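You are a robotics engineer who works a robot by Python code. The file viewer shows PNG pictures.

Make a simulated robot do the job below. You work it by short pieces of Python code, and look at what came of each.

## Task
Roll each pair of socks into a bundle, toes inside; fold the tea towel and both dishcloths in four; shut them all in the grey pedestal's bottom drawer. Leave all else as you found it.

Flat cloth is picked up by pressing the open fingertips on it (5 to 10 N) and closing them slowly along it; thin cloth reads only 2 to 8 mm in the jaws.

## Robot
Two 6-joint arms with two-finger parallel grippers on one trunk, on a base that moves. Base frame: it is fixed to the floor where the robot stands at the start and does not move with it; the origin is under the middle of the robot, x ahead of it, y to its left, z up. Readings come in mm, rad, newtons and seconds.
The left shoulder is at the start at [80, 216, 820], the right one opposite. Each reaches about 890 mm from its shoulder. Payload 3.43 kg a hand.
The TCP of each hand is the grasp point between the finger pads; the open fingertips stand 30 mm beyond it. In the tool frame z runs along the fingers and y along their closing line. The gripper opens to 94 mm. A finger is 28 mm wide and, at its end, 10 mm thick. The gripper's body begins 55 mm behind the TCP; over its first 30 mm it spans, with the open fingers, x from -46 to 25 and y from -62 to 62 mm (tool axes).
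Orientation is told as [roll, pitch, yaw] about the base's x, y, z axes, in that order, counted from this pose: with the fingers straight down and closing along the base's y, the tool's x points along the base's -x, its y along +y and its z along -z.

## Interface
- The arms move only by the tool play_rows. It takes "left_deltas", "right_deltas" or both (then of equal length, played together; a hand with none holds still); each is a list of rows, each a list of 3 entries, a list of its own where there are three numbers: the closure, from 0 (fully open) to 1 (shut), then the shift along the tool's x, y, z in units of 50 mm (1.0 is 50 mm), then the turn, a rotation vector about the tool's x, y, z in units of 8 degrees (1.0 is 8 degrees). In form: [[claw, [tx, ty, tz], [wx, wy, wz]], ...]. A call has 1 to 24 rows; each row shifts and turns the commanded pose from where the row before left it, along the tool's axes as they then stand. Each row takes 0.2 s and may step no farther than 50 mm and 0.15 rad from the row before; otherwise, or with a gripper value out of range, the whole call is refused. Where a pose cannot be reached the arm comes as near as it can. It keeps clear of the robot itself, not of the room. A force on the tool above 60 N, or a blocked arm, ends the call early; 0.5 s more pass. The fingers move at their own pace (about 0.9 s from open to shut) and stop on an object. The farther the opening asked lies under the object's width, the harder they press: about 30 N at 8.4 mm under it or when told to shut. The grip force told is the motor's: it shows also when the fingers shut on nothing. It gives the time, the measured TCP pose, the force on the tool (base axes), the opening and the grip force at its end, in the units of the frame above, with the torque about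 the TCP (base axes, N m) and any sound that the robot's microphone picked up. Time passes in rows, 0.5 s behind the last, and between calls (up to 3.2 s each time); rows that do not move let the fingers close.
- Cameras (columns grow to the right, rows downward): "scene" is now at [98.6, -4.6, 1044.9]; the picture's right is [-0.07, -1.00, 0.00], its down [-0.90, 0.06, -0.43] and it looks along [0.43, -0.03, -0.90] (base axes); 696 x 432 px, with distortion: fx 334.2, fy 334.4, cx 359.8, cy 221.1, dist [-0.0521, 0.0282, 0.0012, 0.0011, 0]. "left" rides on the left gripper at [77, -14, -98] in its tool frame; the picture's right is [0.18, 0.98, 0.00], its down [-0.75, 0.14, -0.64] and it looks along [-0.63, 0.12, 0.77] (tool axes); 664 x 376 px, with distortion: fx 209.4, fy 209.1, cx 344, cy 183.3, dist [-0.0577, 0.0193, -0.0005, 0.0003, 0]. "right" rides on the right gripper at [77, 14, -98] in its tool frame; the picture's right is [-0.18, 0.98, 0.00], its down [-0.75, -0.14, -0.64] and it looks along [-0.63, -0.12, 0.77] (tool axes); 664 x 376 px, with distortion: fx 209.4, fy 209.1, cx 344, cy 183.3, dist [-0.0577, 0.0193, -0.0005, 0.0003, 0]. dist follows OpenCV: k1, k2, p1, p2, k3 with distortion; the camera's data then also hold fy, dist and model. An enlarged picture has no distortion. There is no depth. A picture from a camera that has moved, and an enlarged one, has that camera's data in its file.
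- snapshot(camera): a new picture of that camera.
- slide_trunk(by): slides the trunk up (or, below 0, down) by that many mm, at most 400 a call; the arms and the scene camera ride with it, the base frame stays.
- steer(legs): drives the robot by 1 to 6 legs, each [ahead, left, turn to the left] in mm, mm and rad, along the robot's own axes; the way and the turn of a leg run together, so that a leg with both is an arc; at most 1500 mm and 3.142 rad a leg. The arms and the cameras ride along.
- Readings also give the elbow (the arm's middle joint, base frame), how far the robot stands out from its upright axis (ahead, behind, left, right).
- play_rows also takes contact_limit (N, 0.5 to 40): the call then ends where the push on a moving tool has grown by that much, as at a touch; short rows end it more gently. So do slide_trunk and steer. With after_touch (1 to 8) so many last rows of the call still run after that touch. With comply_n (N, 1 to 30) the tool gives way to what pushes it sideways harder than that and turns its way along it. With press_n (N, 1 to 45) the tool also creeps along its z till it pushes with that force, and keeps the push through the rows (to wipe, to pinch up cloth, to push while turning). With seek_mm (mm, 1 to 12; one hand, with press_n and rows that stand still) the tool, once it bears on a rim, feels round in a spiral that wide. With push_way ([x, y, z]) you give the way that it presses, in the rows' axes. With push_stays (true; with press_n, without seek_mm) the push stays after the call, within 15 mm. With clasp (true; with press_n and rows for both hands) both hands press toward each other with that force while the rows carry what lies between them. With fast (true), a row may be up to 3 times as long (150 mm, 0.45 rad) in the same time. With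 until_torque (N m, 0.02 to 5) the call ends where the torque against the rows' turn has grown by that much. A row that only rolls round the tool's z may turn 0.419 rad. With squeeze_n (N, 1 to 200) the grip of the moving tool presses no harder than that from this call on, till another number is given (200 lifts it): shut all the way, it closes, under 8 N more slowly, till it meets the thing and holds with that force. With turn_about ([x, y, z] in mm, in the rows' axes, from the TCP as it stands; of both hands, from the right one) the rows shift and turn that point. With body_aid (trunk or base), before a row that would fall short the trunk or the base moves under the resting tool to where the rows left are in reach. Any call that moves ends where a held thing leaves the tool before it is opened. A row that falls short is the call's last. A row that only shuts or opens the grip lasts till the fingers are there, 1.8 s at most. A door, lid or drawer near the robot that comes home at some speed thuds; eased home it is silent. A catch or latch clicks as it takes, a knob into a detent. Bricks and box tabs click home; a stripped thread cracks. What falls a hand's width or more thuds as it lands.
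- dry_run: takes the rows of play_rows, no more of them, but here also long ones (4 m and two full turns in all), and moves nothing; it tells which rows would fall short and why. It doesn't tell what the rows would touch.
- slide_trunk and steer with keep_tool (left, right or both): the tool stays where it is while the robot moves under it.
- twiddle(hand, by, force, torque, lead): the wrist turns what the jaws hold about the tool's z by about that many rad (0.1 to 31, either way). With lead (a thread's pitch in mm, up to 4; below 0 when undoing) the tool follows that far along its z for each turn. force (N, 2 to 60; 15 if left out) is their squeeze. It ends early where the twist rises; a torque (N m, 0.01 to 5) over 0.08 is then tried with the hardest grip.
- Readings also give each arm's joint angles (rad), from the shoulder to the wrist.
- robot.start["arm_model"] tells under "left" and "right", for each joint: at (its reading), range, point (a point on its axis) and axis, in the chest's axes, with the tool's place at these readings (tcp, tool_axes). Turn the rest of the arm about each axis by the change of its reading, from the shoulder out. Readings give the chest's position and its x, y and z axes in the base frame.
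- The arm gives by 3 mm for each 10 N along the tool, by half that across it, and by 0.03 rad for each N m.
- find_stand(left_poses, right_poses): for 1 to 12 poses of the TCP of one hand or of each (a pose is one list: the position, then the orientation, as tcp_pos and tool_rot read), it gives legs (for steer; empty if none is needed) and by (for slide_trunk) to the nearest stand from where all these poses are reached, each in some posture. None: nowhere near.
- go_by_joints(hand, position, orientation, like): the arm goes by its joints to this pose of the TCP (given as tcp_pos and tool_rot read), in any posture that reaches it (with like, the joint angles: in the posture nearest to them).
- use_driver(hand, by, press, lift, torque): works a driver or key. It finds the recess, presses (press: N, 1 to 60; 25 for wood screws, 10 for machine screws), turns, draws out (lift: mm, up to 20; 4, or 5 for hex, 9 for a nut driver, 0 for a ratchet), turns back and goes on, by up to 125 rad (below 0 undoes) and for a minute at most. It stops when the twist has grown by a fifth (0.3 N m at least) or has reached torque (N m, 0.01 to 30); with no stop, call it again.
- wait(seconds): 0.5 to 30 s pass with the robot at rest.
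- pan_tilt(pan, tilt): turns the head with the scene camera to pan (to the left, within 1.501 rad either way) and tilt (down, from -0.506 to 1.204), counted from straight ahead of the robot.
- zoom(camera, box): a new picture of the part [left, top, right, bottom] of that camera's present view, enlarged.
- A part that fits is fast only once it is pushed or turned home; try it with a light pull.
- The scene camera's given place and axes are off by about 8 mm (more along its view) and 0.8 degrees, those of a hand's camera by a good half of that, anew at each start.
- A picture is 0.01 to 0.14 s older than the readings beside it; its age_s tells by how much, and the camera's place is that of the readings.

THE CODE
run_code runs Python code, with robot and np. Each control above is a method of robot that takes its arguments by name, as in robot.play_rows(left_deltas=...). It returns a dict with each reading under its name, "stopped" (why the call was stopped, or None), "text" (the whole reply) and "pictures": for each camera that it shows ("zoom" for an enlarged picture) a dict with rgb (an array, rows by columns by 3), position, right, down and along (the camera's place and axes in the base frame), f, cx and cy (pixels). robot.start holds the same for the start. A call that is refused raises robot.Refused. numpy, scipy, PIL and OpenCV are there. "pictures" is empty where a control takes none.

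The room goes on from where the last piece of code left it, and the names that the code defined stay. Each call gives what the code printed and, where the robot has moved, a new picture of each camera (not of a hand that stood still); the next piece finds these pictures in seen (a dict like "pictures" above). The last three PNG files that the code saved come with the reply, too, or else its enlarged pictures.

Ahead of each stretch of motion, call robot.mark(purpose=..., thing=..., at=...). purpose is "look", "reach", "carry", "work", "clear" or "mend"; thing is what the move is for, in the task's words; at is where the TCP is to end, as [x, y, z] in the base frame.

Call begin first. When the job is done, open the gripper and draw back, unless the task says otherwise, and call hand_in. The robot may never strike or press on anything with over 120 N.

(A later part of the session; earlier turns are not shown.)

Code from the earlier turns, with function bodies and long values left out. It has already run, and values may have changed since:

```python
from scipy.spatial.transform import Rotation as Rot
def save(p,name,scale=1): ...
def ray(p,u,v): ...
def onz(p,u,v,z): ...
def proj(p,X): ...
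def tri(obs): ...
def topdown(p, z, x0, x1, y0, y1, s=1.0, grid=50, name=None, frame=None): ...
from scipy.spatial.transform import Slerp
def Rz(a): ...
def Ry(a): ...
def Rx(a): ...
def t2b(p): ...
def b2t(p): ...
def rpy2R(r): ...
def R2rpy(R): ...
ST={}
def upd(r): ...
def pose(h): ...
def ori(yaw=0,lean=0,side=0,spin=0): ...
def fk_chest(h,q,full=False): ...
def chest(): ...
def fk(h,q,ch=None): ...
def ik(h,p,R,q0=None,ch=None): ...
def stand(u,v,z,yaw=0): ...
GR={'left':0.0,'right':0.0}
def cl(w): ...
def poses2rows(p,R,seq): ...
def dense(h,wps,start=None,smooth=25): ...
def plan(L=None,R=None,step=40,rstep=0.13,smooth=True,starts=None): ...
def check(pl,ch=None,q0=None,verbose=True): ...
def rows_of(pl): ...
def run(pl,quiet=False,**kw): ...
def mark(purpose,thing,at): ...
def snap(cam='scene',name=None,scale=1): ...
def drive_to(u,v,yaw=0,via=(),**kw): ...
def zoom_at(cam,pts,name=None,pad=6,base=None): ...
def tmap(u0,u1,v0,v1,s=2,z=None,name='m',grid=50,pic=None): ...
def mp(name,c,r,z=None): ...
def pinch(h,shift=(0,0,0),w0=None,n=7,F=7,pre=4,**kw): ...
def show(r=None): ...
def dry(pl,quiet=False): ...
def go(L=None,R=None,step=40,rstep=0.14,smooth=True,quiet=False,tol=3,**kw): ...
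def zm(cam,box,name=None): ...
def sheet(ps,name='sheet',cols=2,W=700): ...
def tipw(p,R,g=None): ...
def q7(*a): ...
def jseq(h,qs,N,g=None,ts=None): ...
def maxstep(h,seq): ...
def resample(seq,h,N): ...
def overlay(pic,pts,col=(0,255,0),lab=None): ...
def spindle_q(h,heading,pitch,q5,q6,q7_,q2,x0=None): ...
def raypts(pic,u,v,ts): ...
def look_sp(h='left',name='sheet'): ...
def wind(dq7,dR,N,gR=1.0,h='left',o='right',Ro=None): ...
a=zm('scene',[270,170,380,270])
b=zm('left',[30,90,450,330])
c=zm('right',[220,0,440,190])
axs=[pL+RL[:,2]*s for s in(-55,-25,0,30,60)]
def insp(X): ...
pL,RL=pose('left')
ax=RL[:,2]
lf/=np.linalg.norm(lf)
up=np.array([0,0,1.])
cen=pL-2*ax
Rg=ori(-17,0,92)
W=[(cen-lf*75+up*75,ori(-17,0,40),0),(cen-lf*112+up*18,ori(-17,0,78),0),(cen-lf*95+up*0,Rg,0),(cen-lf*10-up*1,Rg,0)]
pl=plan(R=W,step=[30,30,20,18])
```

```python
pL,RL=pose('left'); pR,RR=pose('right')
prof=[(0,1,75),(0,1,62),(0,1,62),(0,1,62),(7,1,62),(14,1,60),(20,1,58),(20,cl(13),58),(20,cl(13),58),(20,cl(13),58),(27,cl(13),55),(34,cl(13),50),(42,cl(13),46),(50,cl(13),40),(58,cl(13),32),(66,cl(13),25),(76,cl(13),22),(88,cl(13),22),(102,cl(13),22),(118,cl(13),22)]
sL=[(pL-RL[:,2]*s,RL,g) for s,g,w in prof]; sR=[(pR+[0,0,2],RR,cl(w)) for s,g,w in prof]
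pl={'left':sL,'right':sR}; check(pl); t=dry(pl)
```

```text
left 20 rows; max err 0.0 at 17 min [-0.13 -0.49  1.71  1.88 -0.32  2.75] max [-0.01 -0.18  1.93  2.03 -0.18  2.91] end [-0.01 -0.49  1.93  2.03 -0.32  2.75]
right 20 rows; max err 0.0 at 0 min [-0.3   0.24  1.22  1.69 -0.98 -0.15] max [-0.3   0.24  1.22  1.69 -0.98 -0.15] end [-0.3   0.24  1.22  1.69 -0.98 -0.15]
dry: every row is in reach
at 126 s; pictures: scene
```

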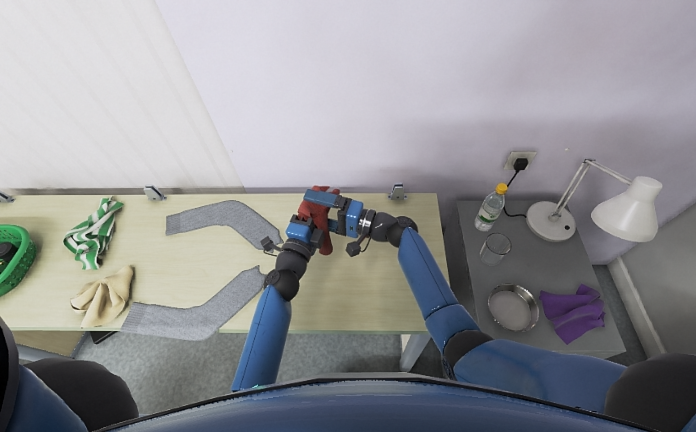

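```python
mark('clear','red bundle: draw the spindle fingers out',sL[-1][0])
run({'left':sL[:12],'right':sR[:12]}); look_sp();
```

```text
STOPPED: stopped in row 12 (right hand): the held thing left the tool; the commanded pose is now the measured one
  | stopped in row 12 (right hand): the held thing left the tool; the commanded pose is now the measured one
left p [696.7 513.6 959.7] z [ 0.96 -0.29  0.02] y [0.01 0.08 1.  ] F [-1.3  0.8  2.5] w 8.8 g 0.0 q [-0.11 -0.27  1.78  1.9  -0.2   2.88]
right p [721.4 495.7 961.3] z [0.29 0.96 0.03] y [-0.01 -0.03  1.  ] F [-0.4 -1.8 -3.6] w 47.1 g 20.6 q [-0.3   0.24  1.22  1.68 -0.98 -0.15]
t 130.9 chest [ 168.  384. 1369.] hd 0.002
cell 696 434 [(696, 434), (664, 376), (664, 376)]
at 132 s; pictures: scene, right, left, sheet.png
```

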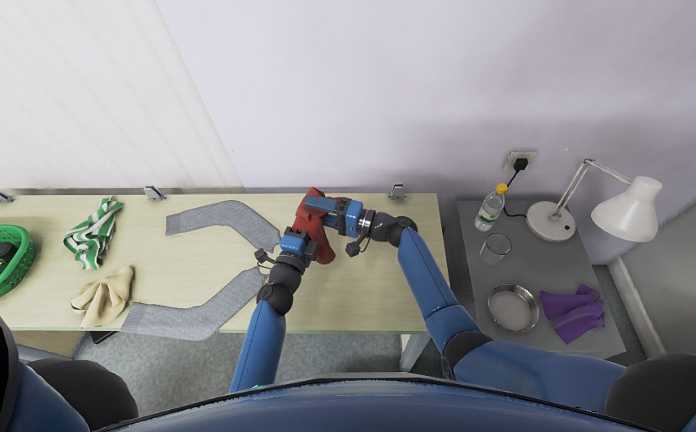

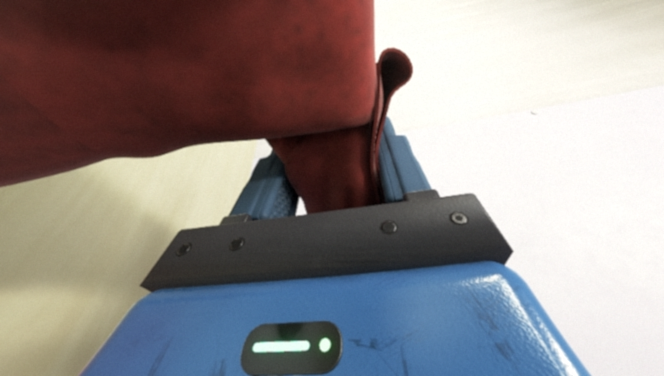

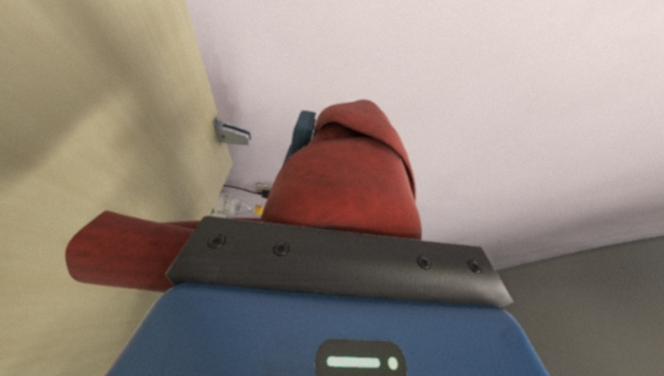

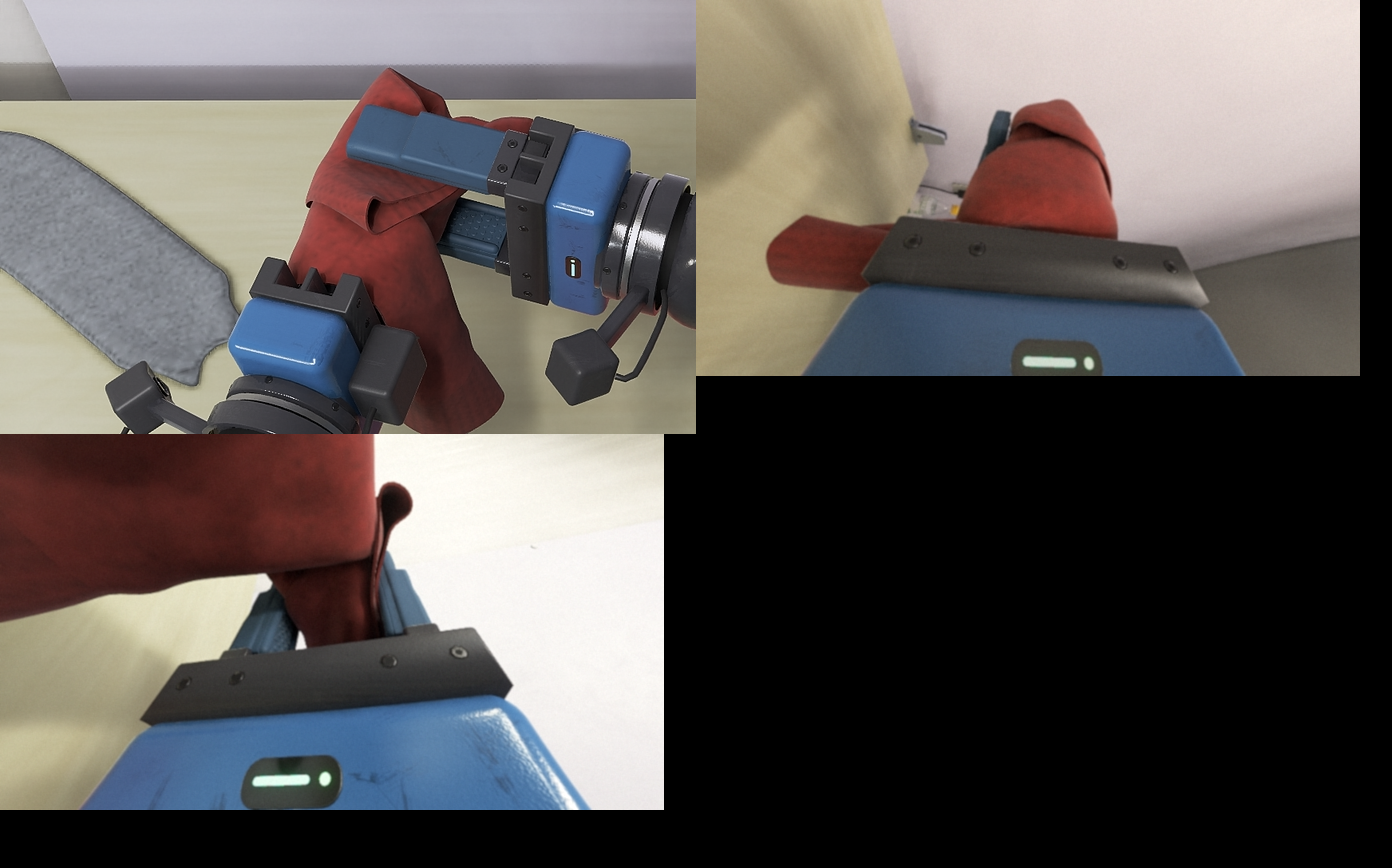

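```python
pL1,RL1=pose('left'); pR,RR=pose('right')
prof=[(0,cl(12),54),(0,cl(12),56),(-8,cl(12),56),(-16,cl(12),59),(-24,cl(12),61),(-32,cl(12),62),(-38,cl(12),62),(-38,1,62),(-38,1,62)]
sL=[(pL1-RL1[:,2]*s,RL1,g) for s,g,w in prof]; sR=[(pR,RR,cl(w)) for s,g,w in prof]
pl={'left':sL,'right':sR}; t=dry(pl)
mark('mend','red bundle: close up the roll',sL[-1][0])
run(pl); look_sp();
```

```text
dry: every row is in reach
left p [732.8 502.4 960.3] z [ 0.96 -0.29  0.02] y [0.01 0.08 1.  ] F [-1.2  2.   0.7] w 8.2 g 21.2 q [-0.13 -0.17  1.7   1.86 -0.18  2.92]
right p [721.6 495.4 961.4] z [0.29 0.96 0.03] y [-0.01 -0.03  1.  ] F [-1.  -1.  -0.9] w 62.2 g 0.5 q [-0.3   0.24  1.23  1.68 -0.98 -0.14]
t 134.9 chest [ 168.  384. 1369.] hd 0.002
cell 696 434 [(696, 434), (664, 376), (664, 376)]
at 136 s; pictures: scene, right, left, sheet.png
```

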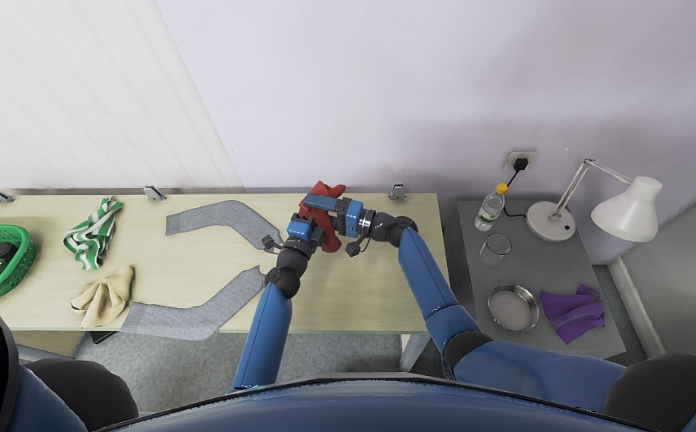

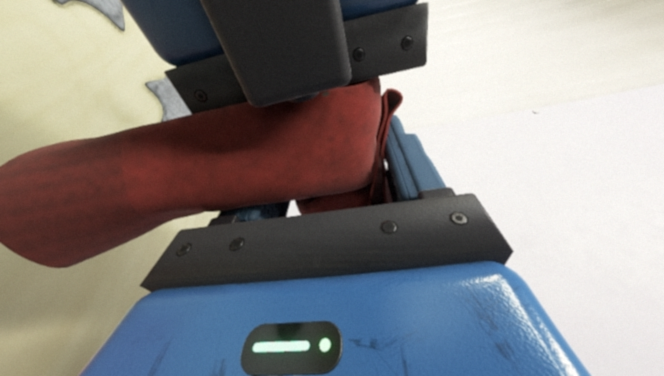

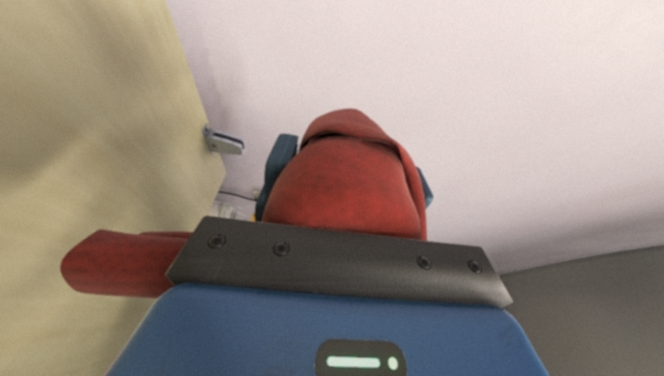

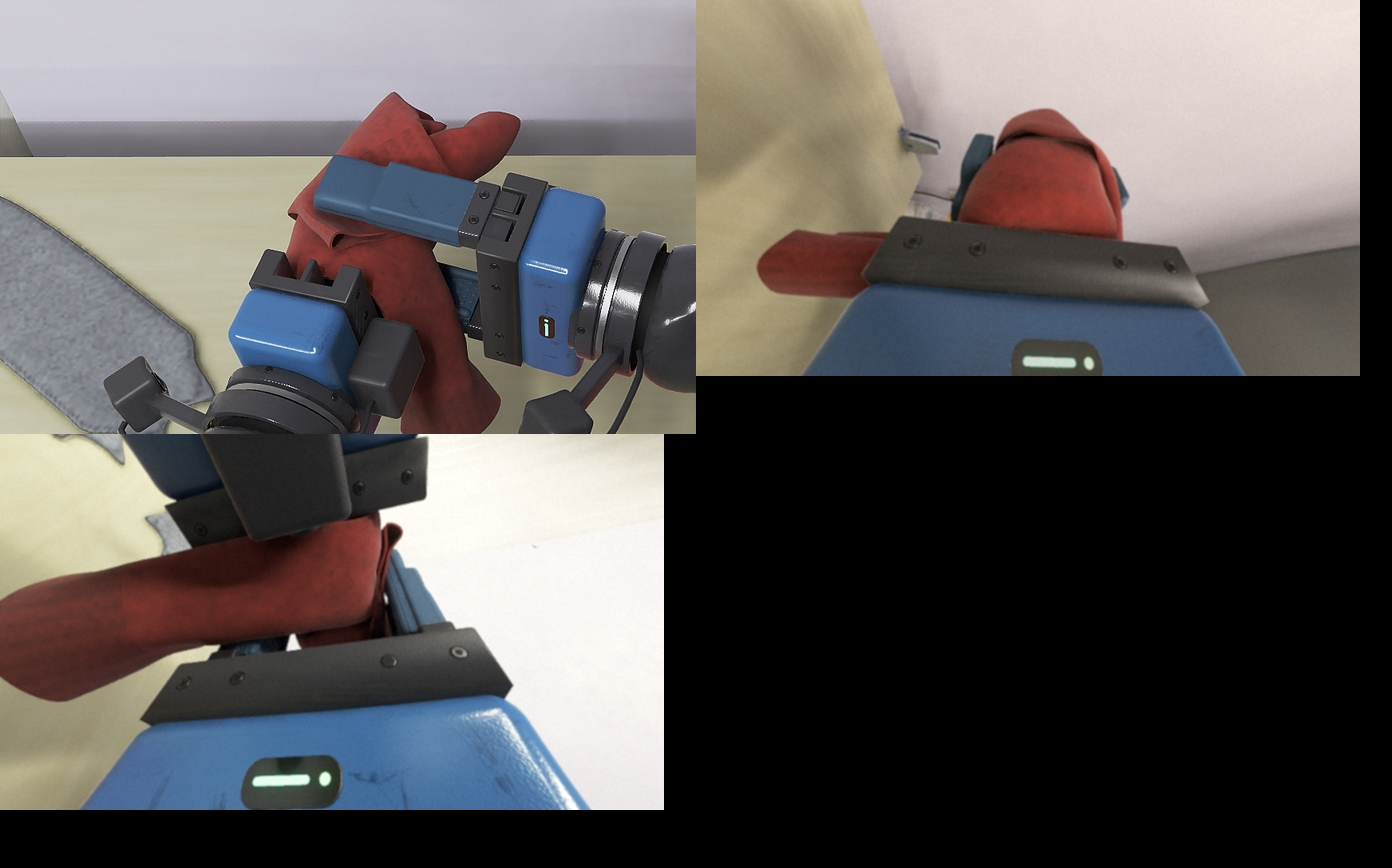

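```python
pL,RL=pose('left'); ax=RL[:,2]; pR,RR=pose('right')
Rg=ori(-8,0,92); zg=Rg[:,2]
cen=pL-31*ax
W=[(pR,RR,0),(pR-RR[:,2]*8,RR,0),(pR-RR[:,2]*95,ori(-13,0,92),0),(cen-zg*108+up*0,Rg,0),(cen-zg*12+up*1,Rg,0)]
st=[1,5,25,12,16]
pl=plan(R=W,step=st); check(pl)
mark('mend','red bundle: grip both socks',W[-1][0])
go(R=W,step=st)
look_sp();
```

```text
right 13 rows; max err 0.0 at 6 min [-0.3   0.15  1.17  1.63 -1.34 -0.16] max [-0.1   0.27  1.33  1.68 -0.98 -0.11] end [-0.29  0.27  1.17  1.67 -1.15 -0.16]
left p [732.6 502.5 960. ] z [ 0.96 -0.29  0.01] y [0.01 0.08 1.  ] F [-1.5  2.2  0.8] w 8.2 g 21.6 q [-0.13 -0.17  1.7   1.86 -0.18  2.93]
right p [701.1 499.8 961.1] z [0.14 0.99 0.04] y [-0.   -0.03  1.  ] F [-0.5 -1.9 -1.1] w 94.0 g 0.0 q [-0.29  0.27  1.18  1.66 -1.15 -0.15]
t 138.9 chest [ 167.  384. 1369.] hd 0.002
cell 696 434 [(696, 434), (664, 376), (664, 376)]
at 139 s; pictures: scene, right, sheet.png
```

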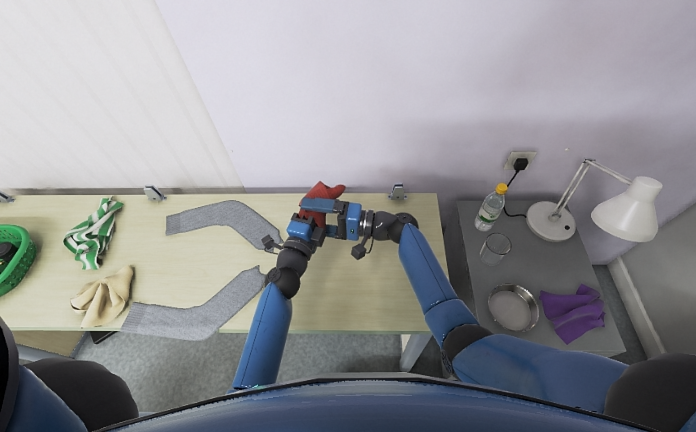

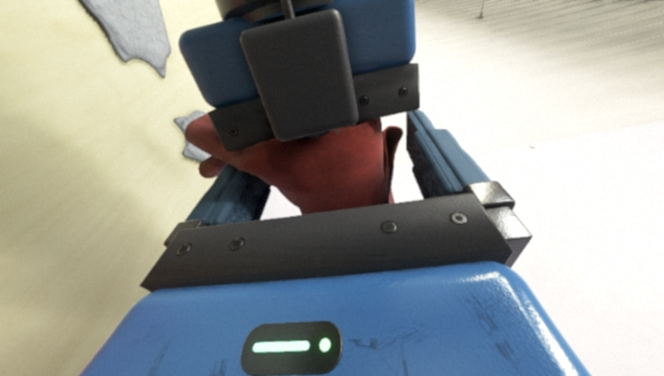

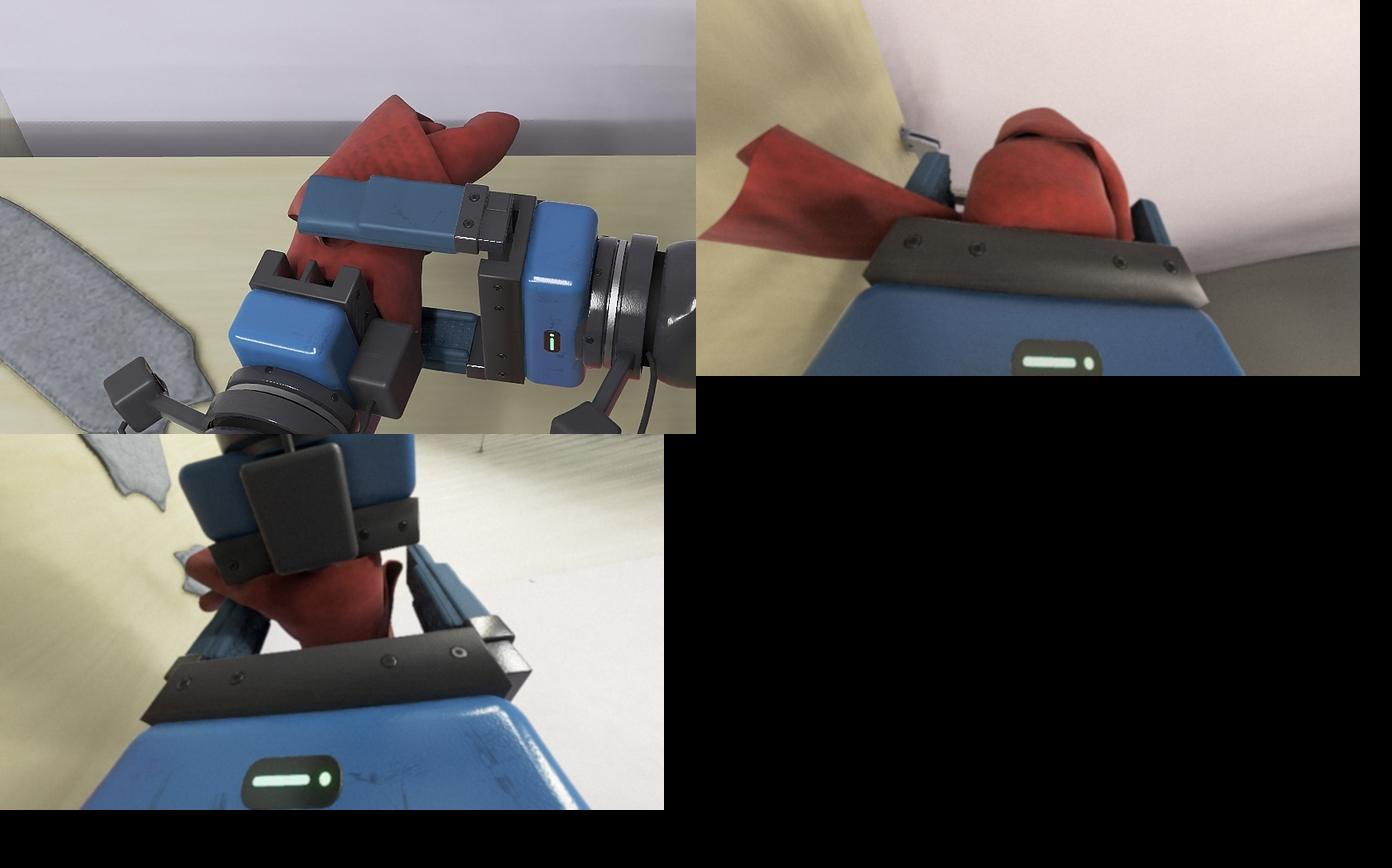

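```python
def grip(h,w,n=1,**kw):
    g=cl(w); r=upd(robot.play_rows(**{h+'_deltas':[[g,[0,0,0],[0,0,0]]]*n},**kw)); GR[h]=g
    if r.get('stopped'): print('STOPPED',r['stopped'])
    print(h,'w',ST[h+'_grip_width'],'g',ST[h+'_finger_force']); return r
mark('clear','red bundle: draw the spindle fingers out',pL-ax*110)
grip('right',0,2,squeeze_n=3)
grip('left',14,1)
print(ST['right_grip_width'],ST['right_finger_force'])
pL,RL=pose('left')
go(L=[(pL-ax*30,RL)],step=8)
look_sp();
```

```text
right w 60.8 g 2.9
left w 11.1 g 0.0
60.0 8.1
left p [707.  510.9 961.2] z [ 0.96 -0.29  0.01] y [0.01 0.08 1.  ] F [5.4 1.  4.6] w 11.8 g 0.1 q [-0.11 -0.24  1.77  1.86 -0.2   2.93]
right p [699.3 501.4 961.1] z [0.13 0.99 0.04] y [-0.   -0.04  1.  ] F [-6.2 -0.3 -0.6] w 57.1 g 5.4 q [-0.29  0.27  1.17  1.66 -1.16 -0.15]
t 146.4 chest [ 168.  384. 1369.] hd 0.002
cell 696 434 [(696, 434), (664, 376), (664, 376)]
at 146 s; pictures: scene, right, left, sheet.png
```

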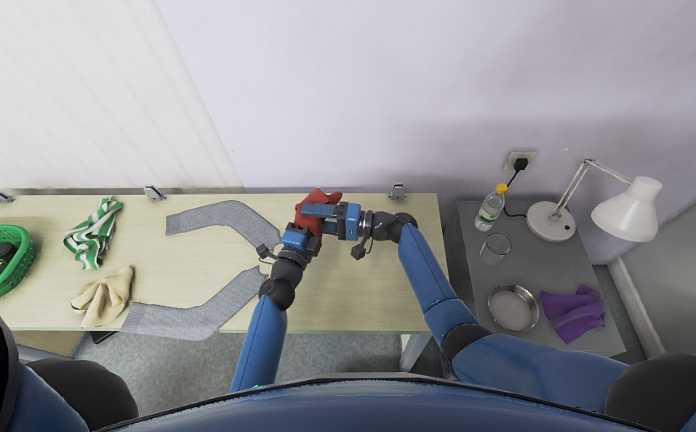

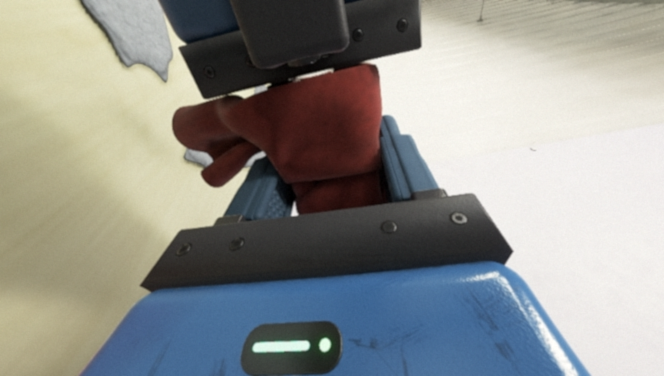

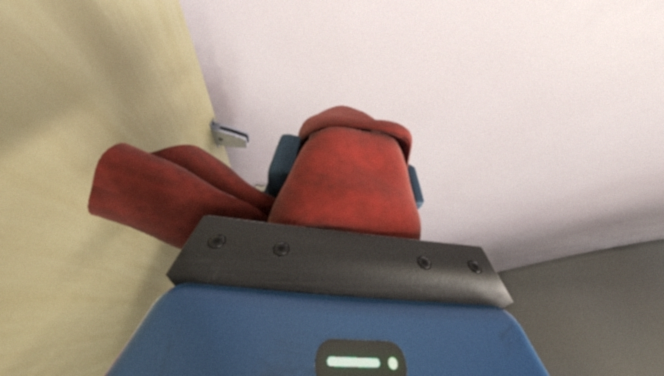

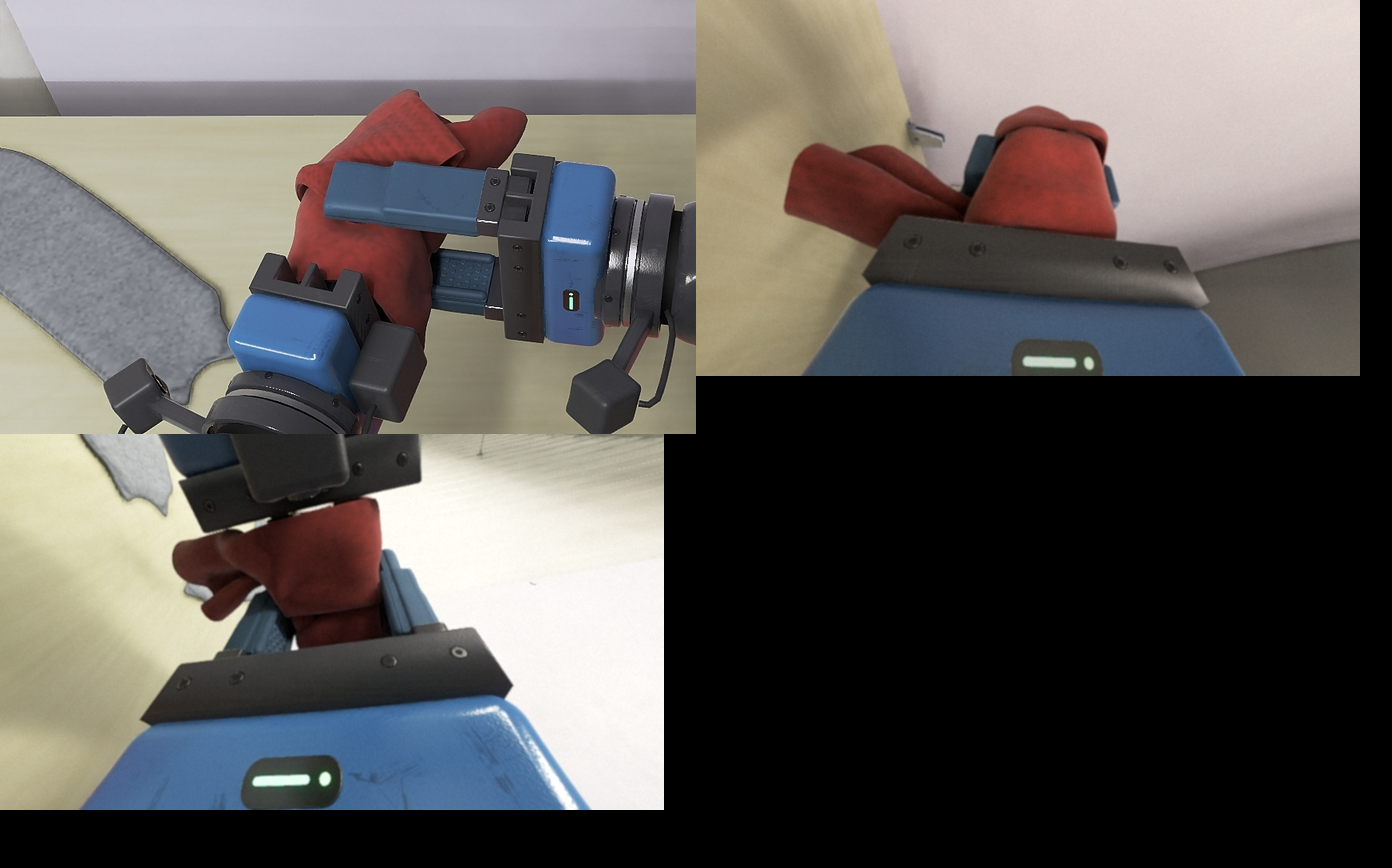

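```python
pL2,RL2=pose('left')
mark('mend','red bundle: close up the roll',pL2+ax*27)
go(L=[(pL2+ax*28,RL2)],step=10,quiet=True)
grip('right',70,1,squeeze_n=200)
pL,RL=pose('left'); print(ST['left_grip_width'])
mark('clear','red bundle: draw the spindle fingers out',pL-ax*110)
go(L=[(pL-ax*24,RL,cl(15))],step=6)
look_sp();
```

```text
right w 70.0 g 0.1
13.8
left p [707.7 510.4 959.8] z [ 0.96 -0.29  0.01] y [0.01 0.08 1.  ] F [-0.3  1.6  1.9] w 13.9 g 0.1 q [-0.12 -0.24  1.76  1.86 -0.19  2.92]
right p [705.  497.7 960.2] z [0.14 0.99 0.03] y [-0.02 -0.03  1.  ] F [-1.  -0.5  0.3] w 70.0 g 0.2 q [-0.28  0.28  1.16  1.66 -1.15 -0.17]
t 150.8 chest [ 167.  384. 1369.] hd 0.002
cell 696 434 [(696, 434), (664, 376), (664, 376)]
at 151 s; pictures: scene, right, sheet.png
```

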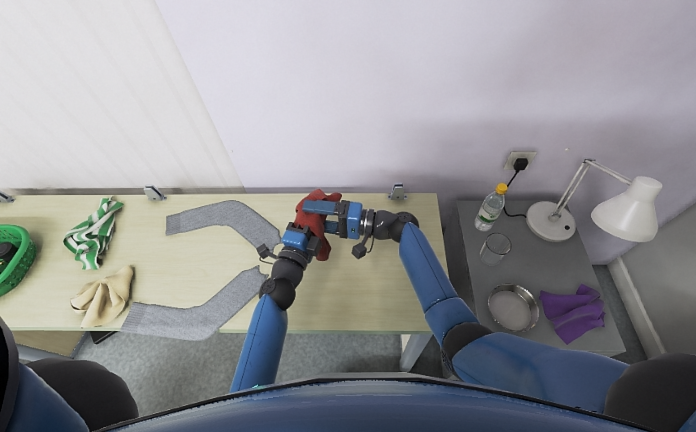

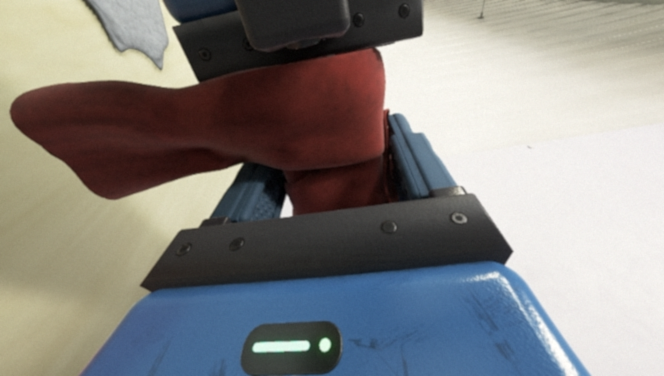

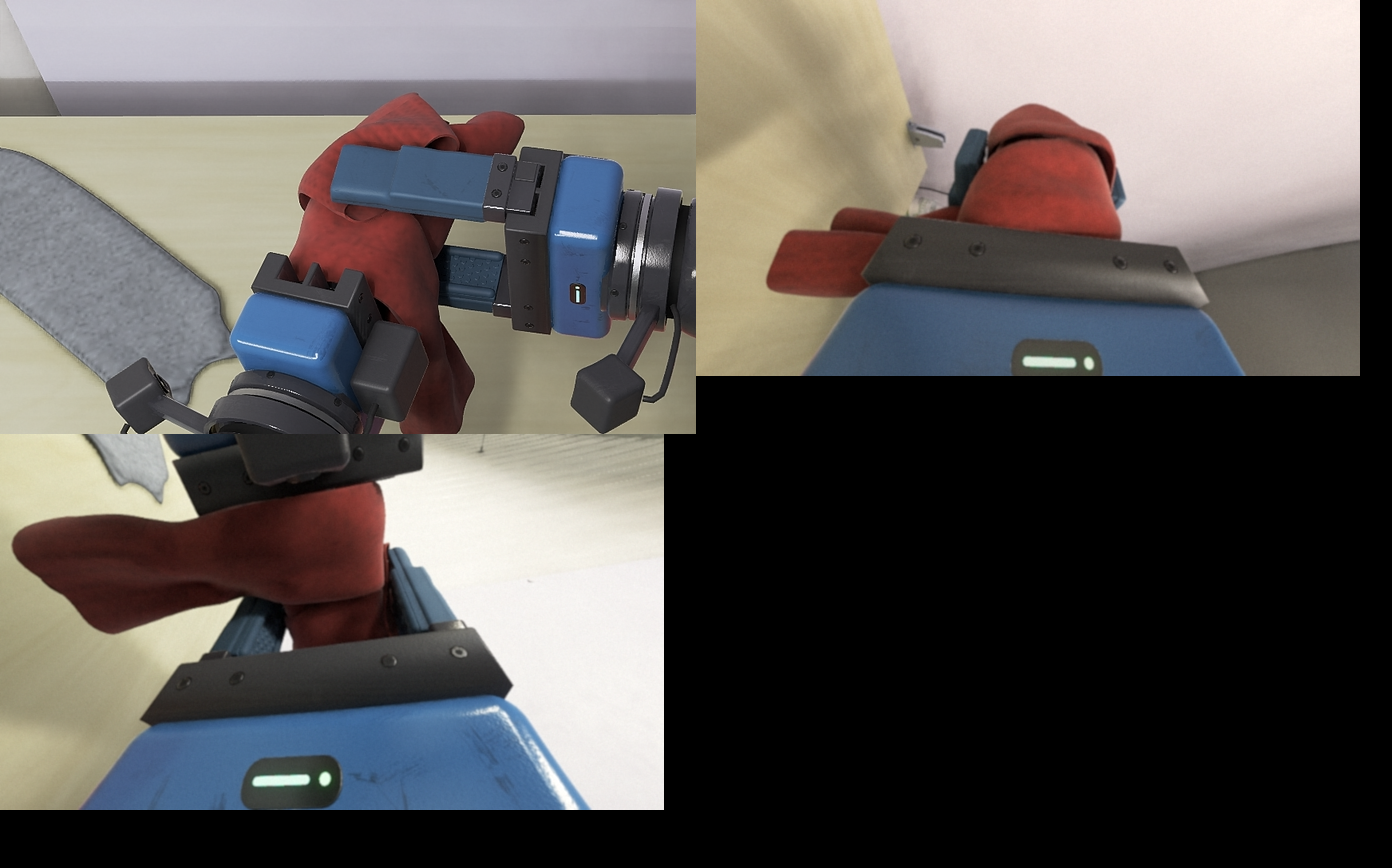

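```python
pR,RR=pose('right'); qL=np.array(ST['left_joint angles'])
qa=spindle_q('left',-14,-9,1.87,-0.19,2.92,-0.05); qm=spindle_q('left',-19,-17,1.87,-0.19,2.92,0.08); qb=spindle_q('left',-26,-25,1.87,-0.19,2.92,0.2)
for q in(qa,qm,qb): print(fk('left',q)[0].round())
pe,Re=fk('left',qb); print('rail low',min((pe+Re@[x,y,-55])[2] for x in(-25,25) for y in(-62,62)),'tips',pe+30*Re[:,2])
N0=5;N=16
sL=[(pose('left')[0],pose('left')[1],1.0)]*N0+jseq('left',[qL,qa,qm,qb],N,1.0,[0,0.3,0.62,1])
end=pe+Re[:,2]*46; Rg=ori(-26,0,25); print(end)
s1=plan(R=[(pR-RR[:,2]*20,RR,0),(pR-RR[:,2]*130+[20,0,0],ori(-12,0,80),0)])['right']
s1=resample(s1,'right',N0+1)
s2=plan(R=[([790,290,915],ori(-22,0,45),0),(end-Rg[:,2]*105,Rg,0)],starts={'right':s1[-1]})['right']
def resample_from(seq,st,N):
    P=np.array([st[0]]+[s[0] for s in seq]); Rs=Rot.from_matrix(np.array([st[1]]+[s[1] for s in seq])); T=np.linspace(0,1,len(P)); sl=Slerp(T,Rs)
    return [(np.array([np.interp(t,T,P[:,k]) for k in range(3)]),sl(t).as_matrix(),seq[min(len(seq)-1,int(np.ceil(t*len(seq)-1e-9))-1)][2]) for t in np.arange(1,N+1)/N]
sR=s1+resample_from(s2,s1[-1],N-1)
pl={'left':sL,'right':sR}; print(maxstep('left',sL),maxstep('right',sR)); check(pl); t=dry(pl)
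for a_,b_ in list(zip(sL,sR))[::2]: print(a_[0].round(),b_[0].round())
```

```text
[763. 531. 869.]
[778. 486. 805.]
[770. 426. 750.]
rail low 714.2003666414748 tips [794.884 413.679 737.475]
[807.917 407.323 730.713]
(np.float64(23.8), np.float64(0.038)) (np.float64(21.5), np.float64(0.068))
left 21 rows; max err 0.0 at 8 min [-0.26 -0.24  0.87  1.86 -0.19  2.92] max [-0.07  0.2   1.76  1.87 -0.19  2.92] end [-0.26  0.2   0.87  1.87 -0.19  2.92]
right 21 rows; max err 0.0 at 2 min [-0.24  0.17  1.03  0.35 -1.42 -0.14] max [ 0.04  0.48  1.44  1.64 -1.18  0.62] end [-0.23  0.48  1.03  0.35 -1.25  0.62]
dry: every row is in reach
[708. 510. 960.] [704. 476. 959.]
[708. 510. 960.] [704. 434. 958.]
[708. 510. 960.] [705. 391. 957.]
[733. 518. 921.] [715. 361. 952.]
[755. 527. 883.] [733. 344. 943.]
[768. 521. 853.] [751. 327. 934.]
[774. 503. 828.] [769. 310. 925.]
[778. 485. 804.] [783. 302. 912.]
[778. 465. 785.] [789. 314. 888.]
[775. 445. 767.] [789. 340. 857.]
[770. 426. 750.] [788. 367. 826.]
at 152 s; pictures: scene
```

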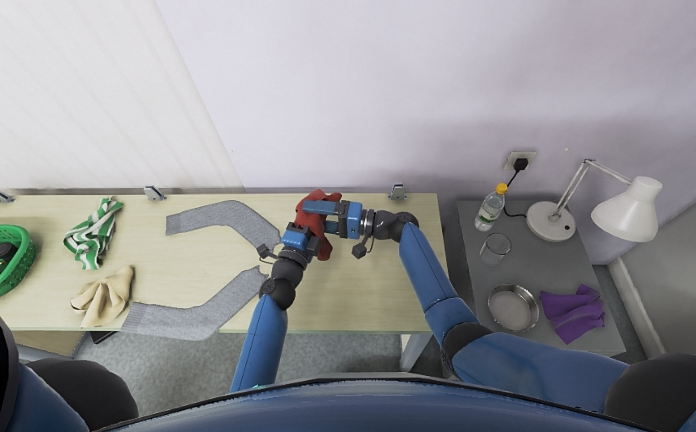

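```python
for q2 in(-0.35,-0.2,-0.05,0.1,0.25):
  for pt in(-18,-20,-22):
    q=spindle_q('left',-28,pt,1.75,-0.19,2.92,q2); pe,Re=fk('left',q); print(q2,pt,pe.round(),'rail low %.0f'%min((pe+Re@[x,y,-55])[2] for x in(-25,25) for y in(-62,62)),'cam',(pe+Re@[77,-14,-98])[2].round())
```

```text
-0.35 -18 [606. 452. 808.] rail low 766 cam 823.0
-0.35 -20 [598. 455. 791.] rail low 751 cam 810.0
-0.35 -22 [591. 458. 775.] rail low 737 cam 796.0
-0.2 -18 [657. 436. 799.] rail low 756 cam 814.0
-0.2 -20 [650. 439. 782.] rail low 742 cam 800.0
-0.2 -22 [642. 443. 765.] rail low 728 cam 786.0
-0.05 -18 [709. 421. 797.] rail low 755 cam 813.0
-0.05 -20 [702. 424. 781.] rail low 741 cam 799.0
-0.05 -22 [695. 427. 764.] rail low 726 cam 785.0
0.1 -18 [761. 405. 804.] rail low 762 cam 820.0
0.1 -20 [754. 408. 788.] rail low 747 cam 806.0
0.1 -22 [747. 412. 771.] rail low 733 cam 792.0
0.25 -18 [811. 390. 819.] rail low 777 cam 835.0
0.25 -20 [805. 393. 803.] rail low 762 cam 821.0
0.25 -22 [797. 397. 786.] rail low 748 cam 807.0
at 152 s; pictures: none, as the robot has not moved
```

```python
mark('carry','red bundle down to the table',[700,420,792])
upd(robot.slide_trunk(by=60))
pR,RR=pose('right'); qL=np.array(ST['left_joint angles'])
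qa=spindle_q('left',-14,-14,1.82,-0.19,2.92,-0.1); qm=spindle_q('left',-20,-21,1.78,-0.19,2.92,-0.02)
for pt in np.arange(-22,-29,-0.25):
    q=spindle_q('left',-28,pt,1.75,-0.19,2.92,0.02); pe,Re=fk('left',q); low=min((pe+Re@[x,y,-55])[2] for x in(-25,25) for y in(-62,62))
    if low<760: break
    qb=q
for q in(qa,qm,qb): print(fk('left',q)[0].round())
pe,Re=fk('left',qb); low=min((pe+Re@[x,y,-55])[2] for x in(-25,25) for y in(-62,62)); print('rail low',low,'tips',pe+30*Re[:,2],Re[:,2])
N0=5;N=17
sL=[(pose('left')[0],pose('left')[1],1.0)]*N0+jseq('left',[qL,qa,qm,qb],N,1.0,[0,0.38,0.68,1])
end=pe+Re[:,2]*46; Rg=ori(-28,8,22); print(end)
s1=plan(R=[(pR-RR[:,2]*20,RR,0),(pR-RR[:,2]*130+[20,0,0],ori(-12,0,80),0)])['right']
s1=resample(s1,'right',N0+1)
s2=plan(R=[([750,300,925],ori(-22,0,45),0),(end-Rg[:,2]*100,Rg,0)],starts={'right':s1[-1]})['right']
sR=s1+resample_from(s2,s1[-1],N-1)
pl={'left':sL,'right':sR}; print(maxstep('left',sL),maxstep('right',sR)); t=dry(pl)
for a_,b_ in list(zip(sL,sR))[::2]: print(a_[0].round(),b_[0].round())
```

```text
[733. 535. 888.]
[729. 488. 832.]
[702. 429. 793.]
rail low 760.1569156281548 tips [725.647 416.367 779.308] [ 0.792 -0.421 -0.442]
[738.317 409.631 772.232]
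(np.float64(22.4), np.float64(0.041)) (np.float64(21.5), np.float64(0.068))
dry: every row is in reach
[ 708.  510. 1020.] [ 704.  476. 1019.]
[ 708.  510. 1020.] [ 704.  434. 1017.]
[ 708.  510. 1020.] [ 705.  391. 1016.]
[719. 518. 978.] [ 711.  362. 1006.]
[727. 525. 936.] [720. 347. 986.]
[732. 534. 897.] [730. 332. 967.]
[733. 521. 870.] [739. 317. 947.]
[731. 503. 849.] [744. 310. 928.]
[727. 483. 829.] [739. 322. 910.]
[718. 461. 814.] [727. 346. 891.]
[708. 440. 800.] [715. 371. 873.]
at 153 s; pictures: scene, right, left
```

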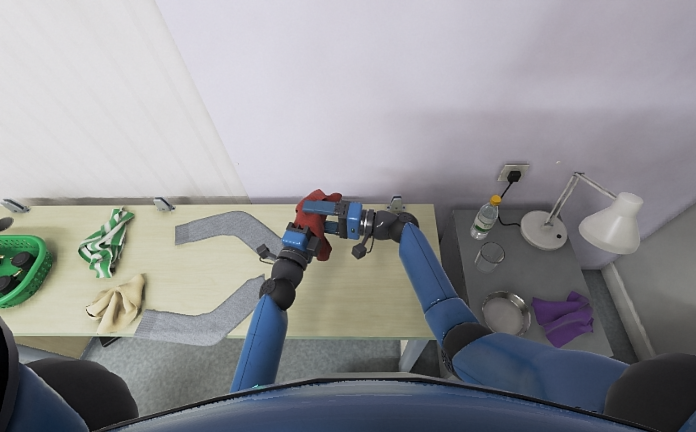

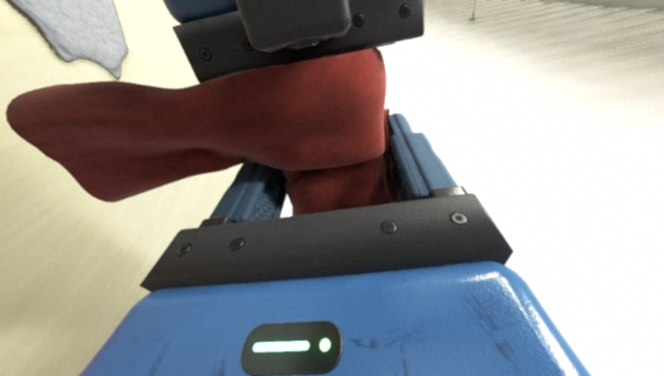

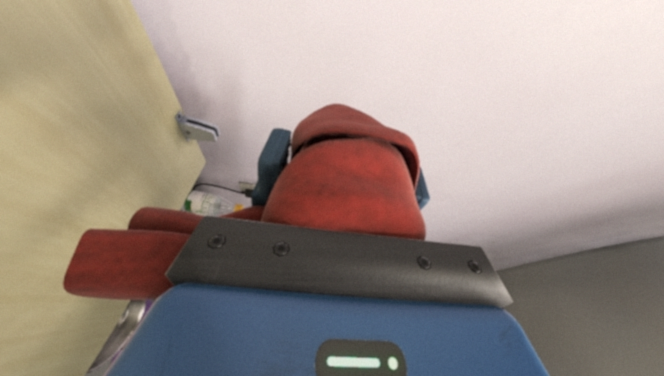

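```python
run(pl); look_sp();
```

```text
left p [702.4 428.3 792.3] z [ 0.8  -0.42 -0.44] y [ 0.41 -0.15  0.9 ] F [-1.6  0.9  1.6] w 8.5 g 13.4 q [-0.29  0.02  1.04  1.83 -0.18  2.84]
right p [709.2 383.7 864.2] z [ 0.3   0.26 -0.92] y [0.43 0.82 0.37] F [ 0.8 -0.7  0. ] w 94.0 g 0.0 q [-0.38  0.21  1.38  0.14 -1.21  0.87]
t 158.3 chest [ 168.  384. 1430.] hd 0.002
cell 696 434 [(696, 434), (664, 376), (664, 376)]
at 158 s; pictures: scene, right, left, sheet.png
```

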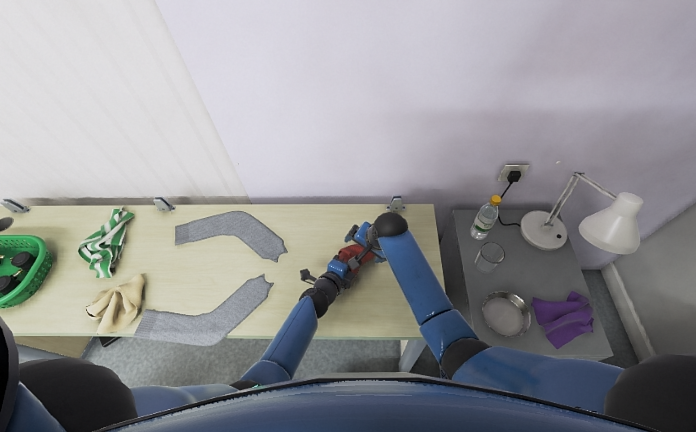

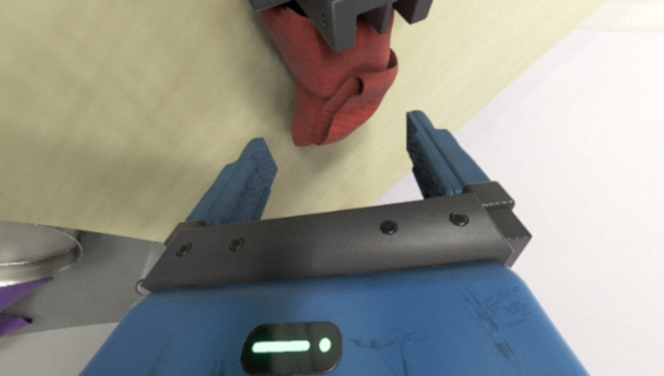

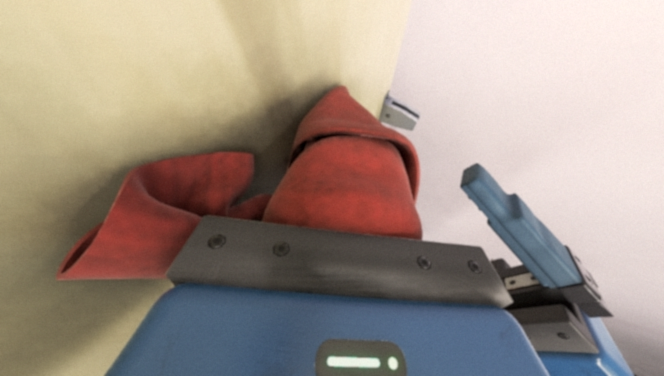

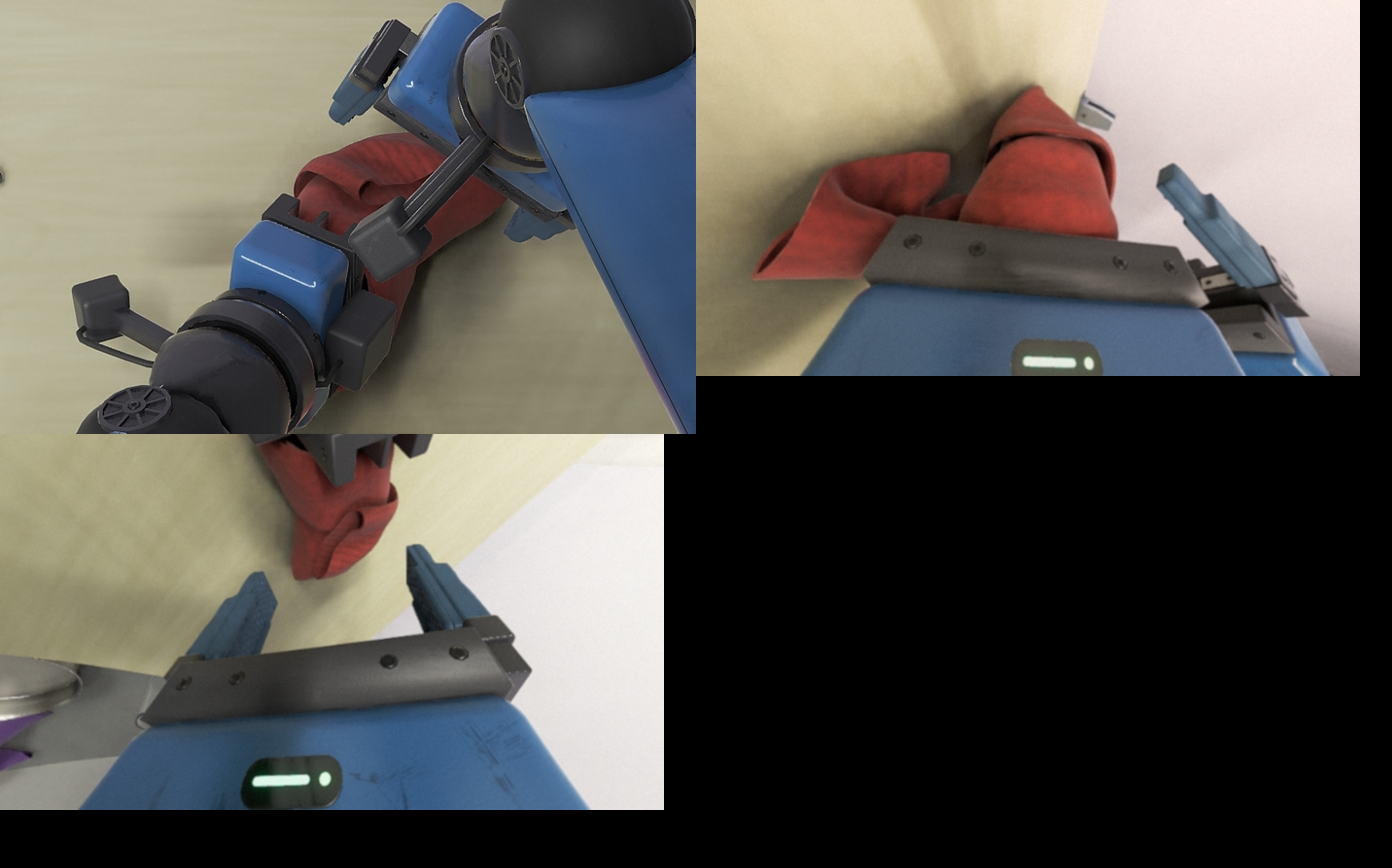

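```python
pr=snap('right'); pL,RL=pose('left')
raw=tmap(640,820,330,510,4,name='mr',pic=zm('right',[230,0,430,180]),z=775)
c=zm('right',[240,0,440,170]); a=zoom_at('scene',[[620,350,760],[800,480,780]])
axs=[pL+RL[:,2]*s for s in(-55,-25,0,30,45,60)]
sheet([overlay(x,axs,lab=[-55,-25,0,30,45,60]) for x in(a,c,zm('left',[40,60,460,300]))])
```

```text
cell 696 434 [(696, 434), (664, 377), (664, 377)]
at 158 s; pictures: mr.png, sheet.png
```

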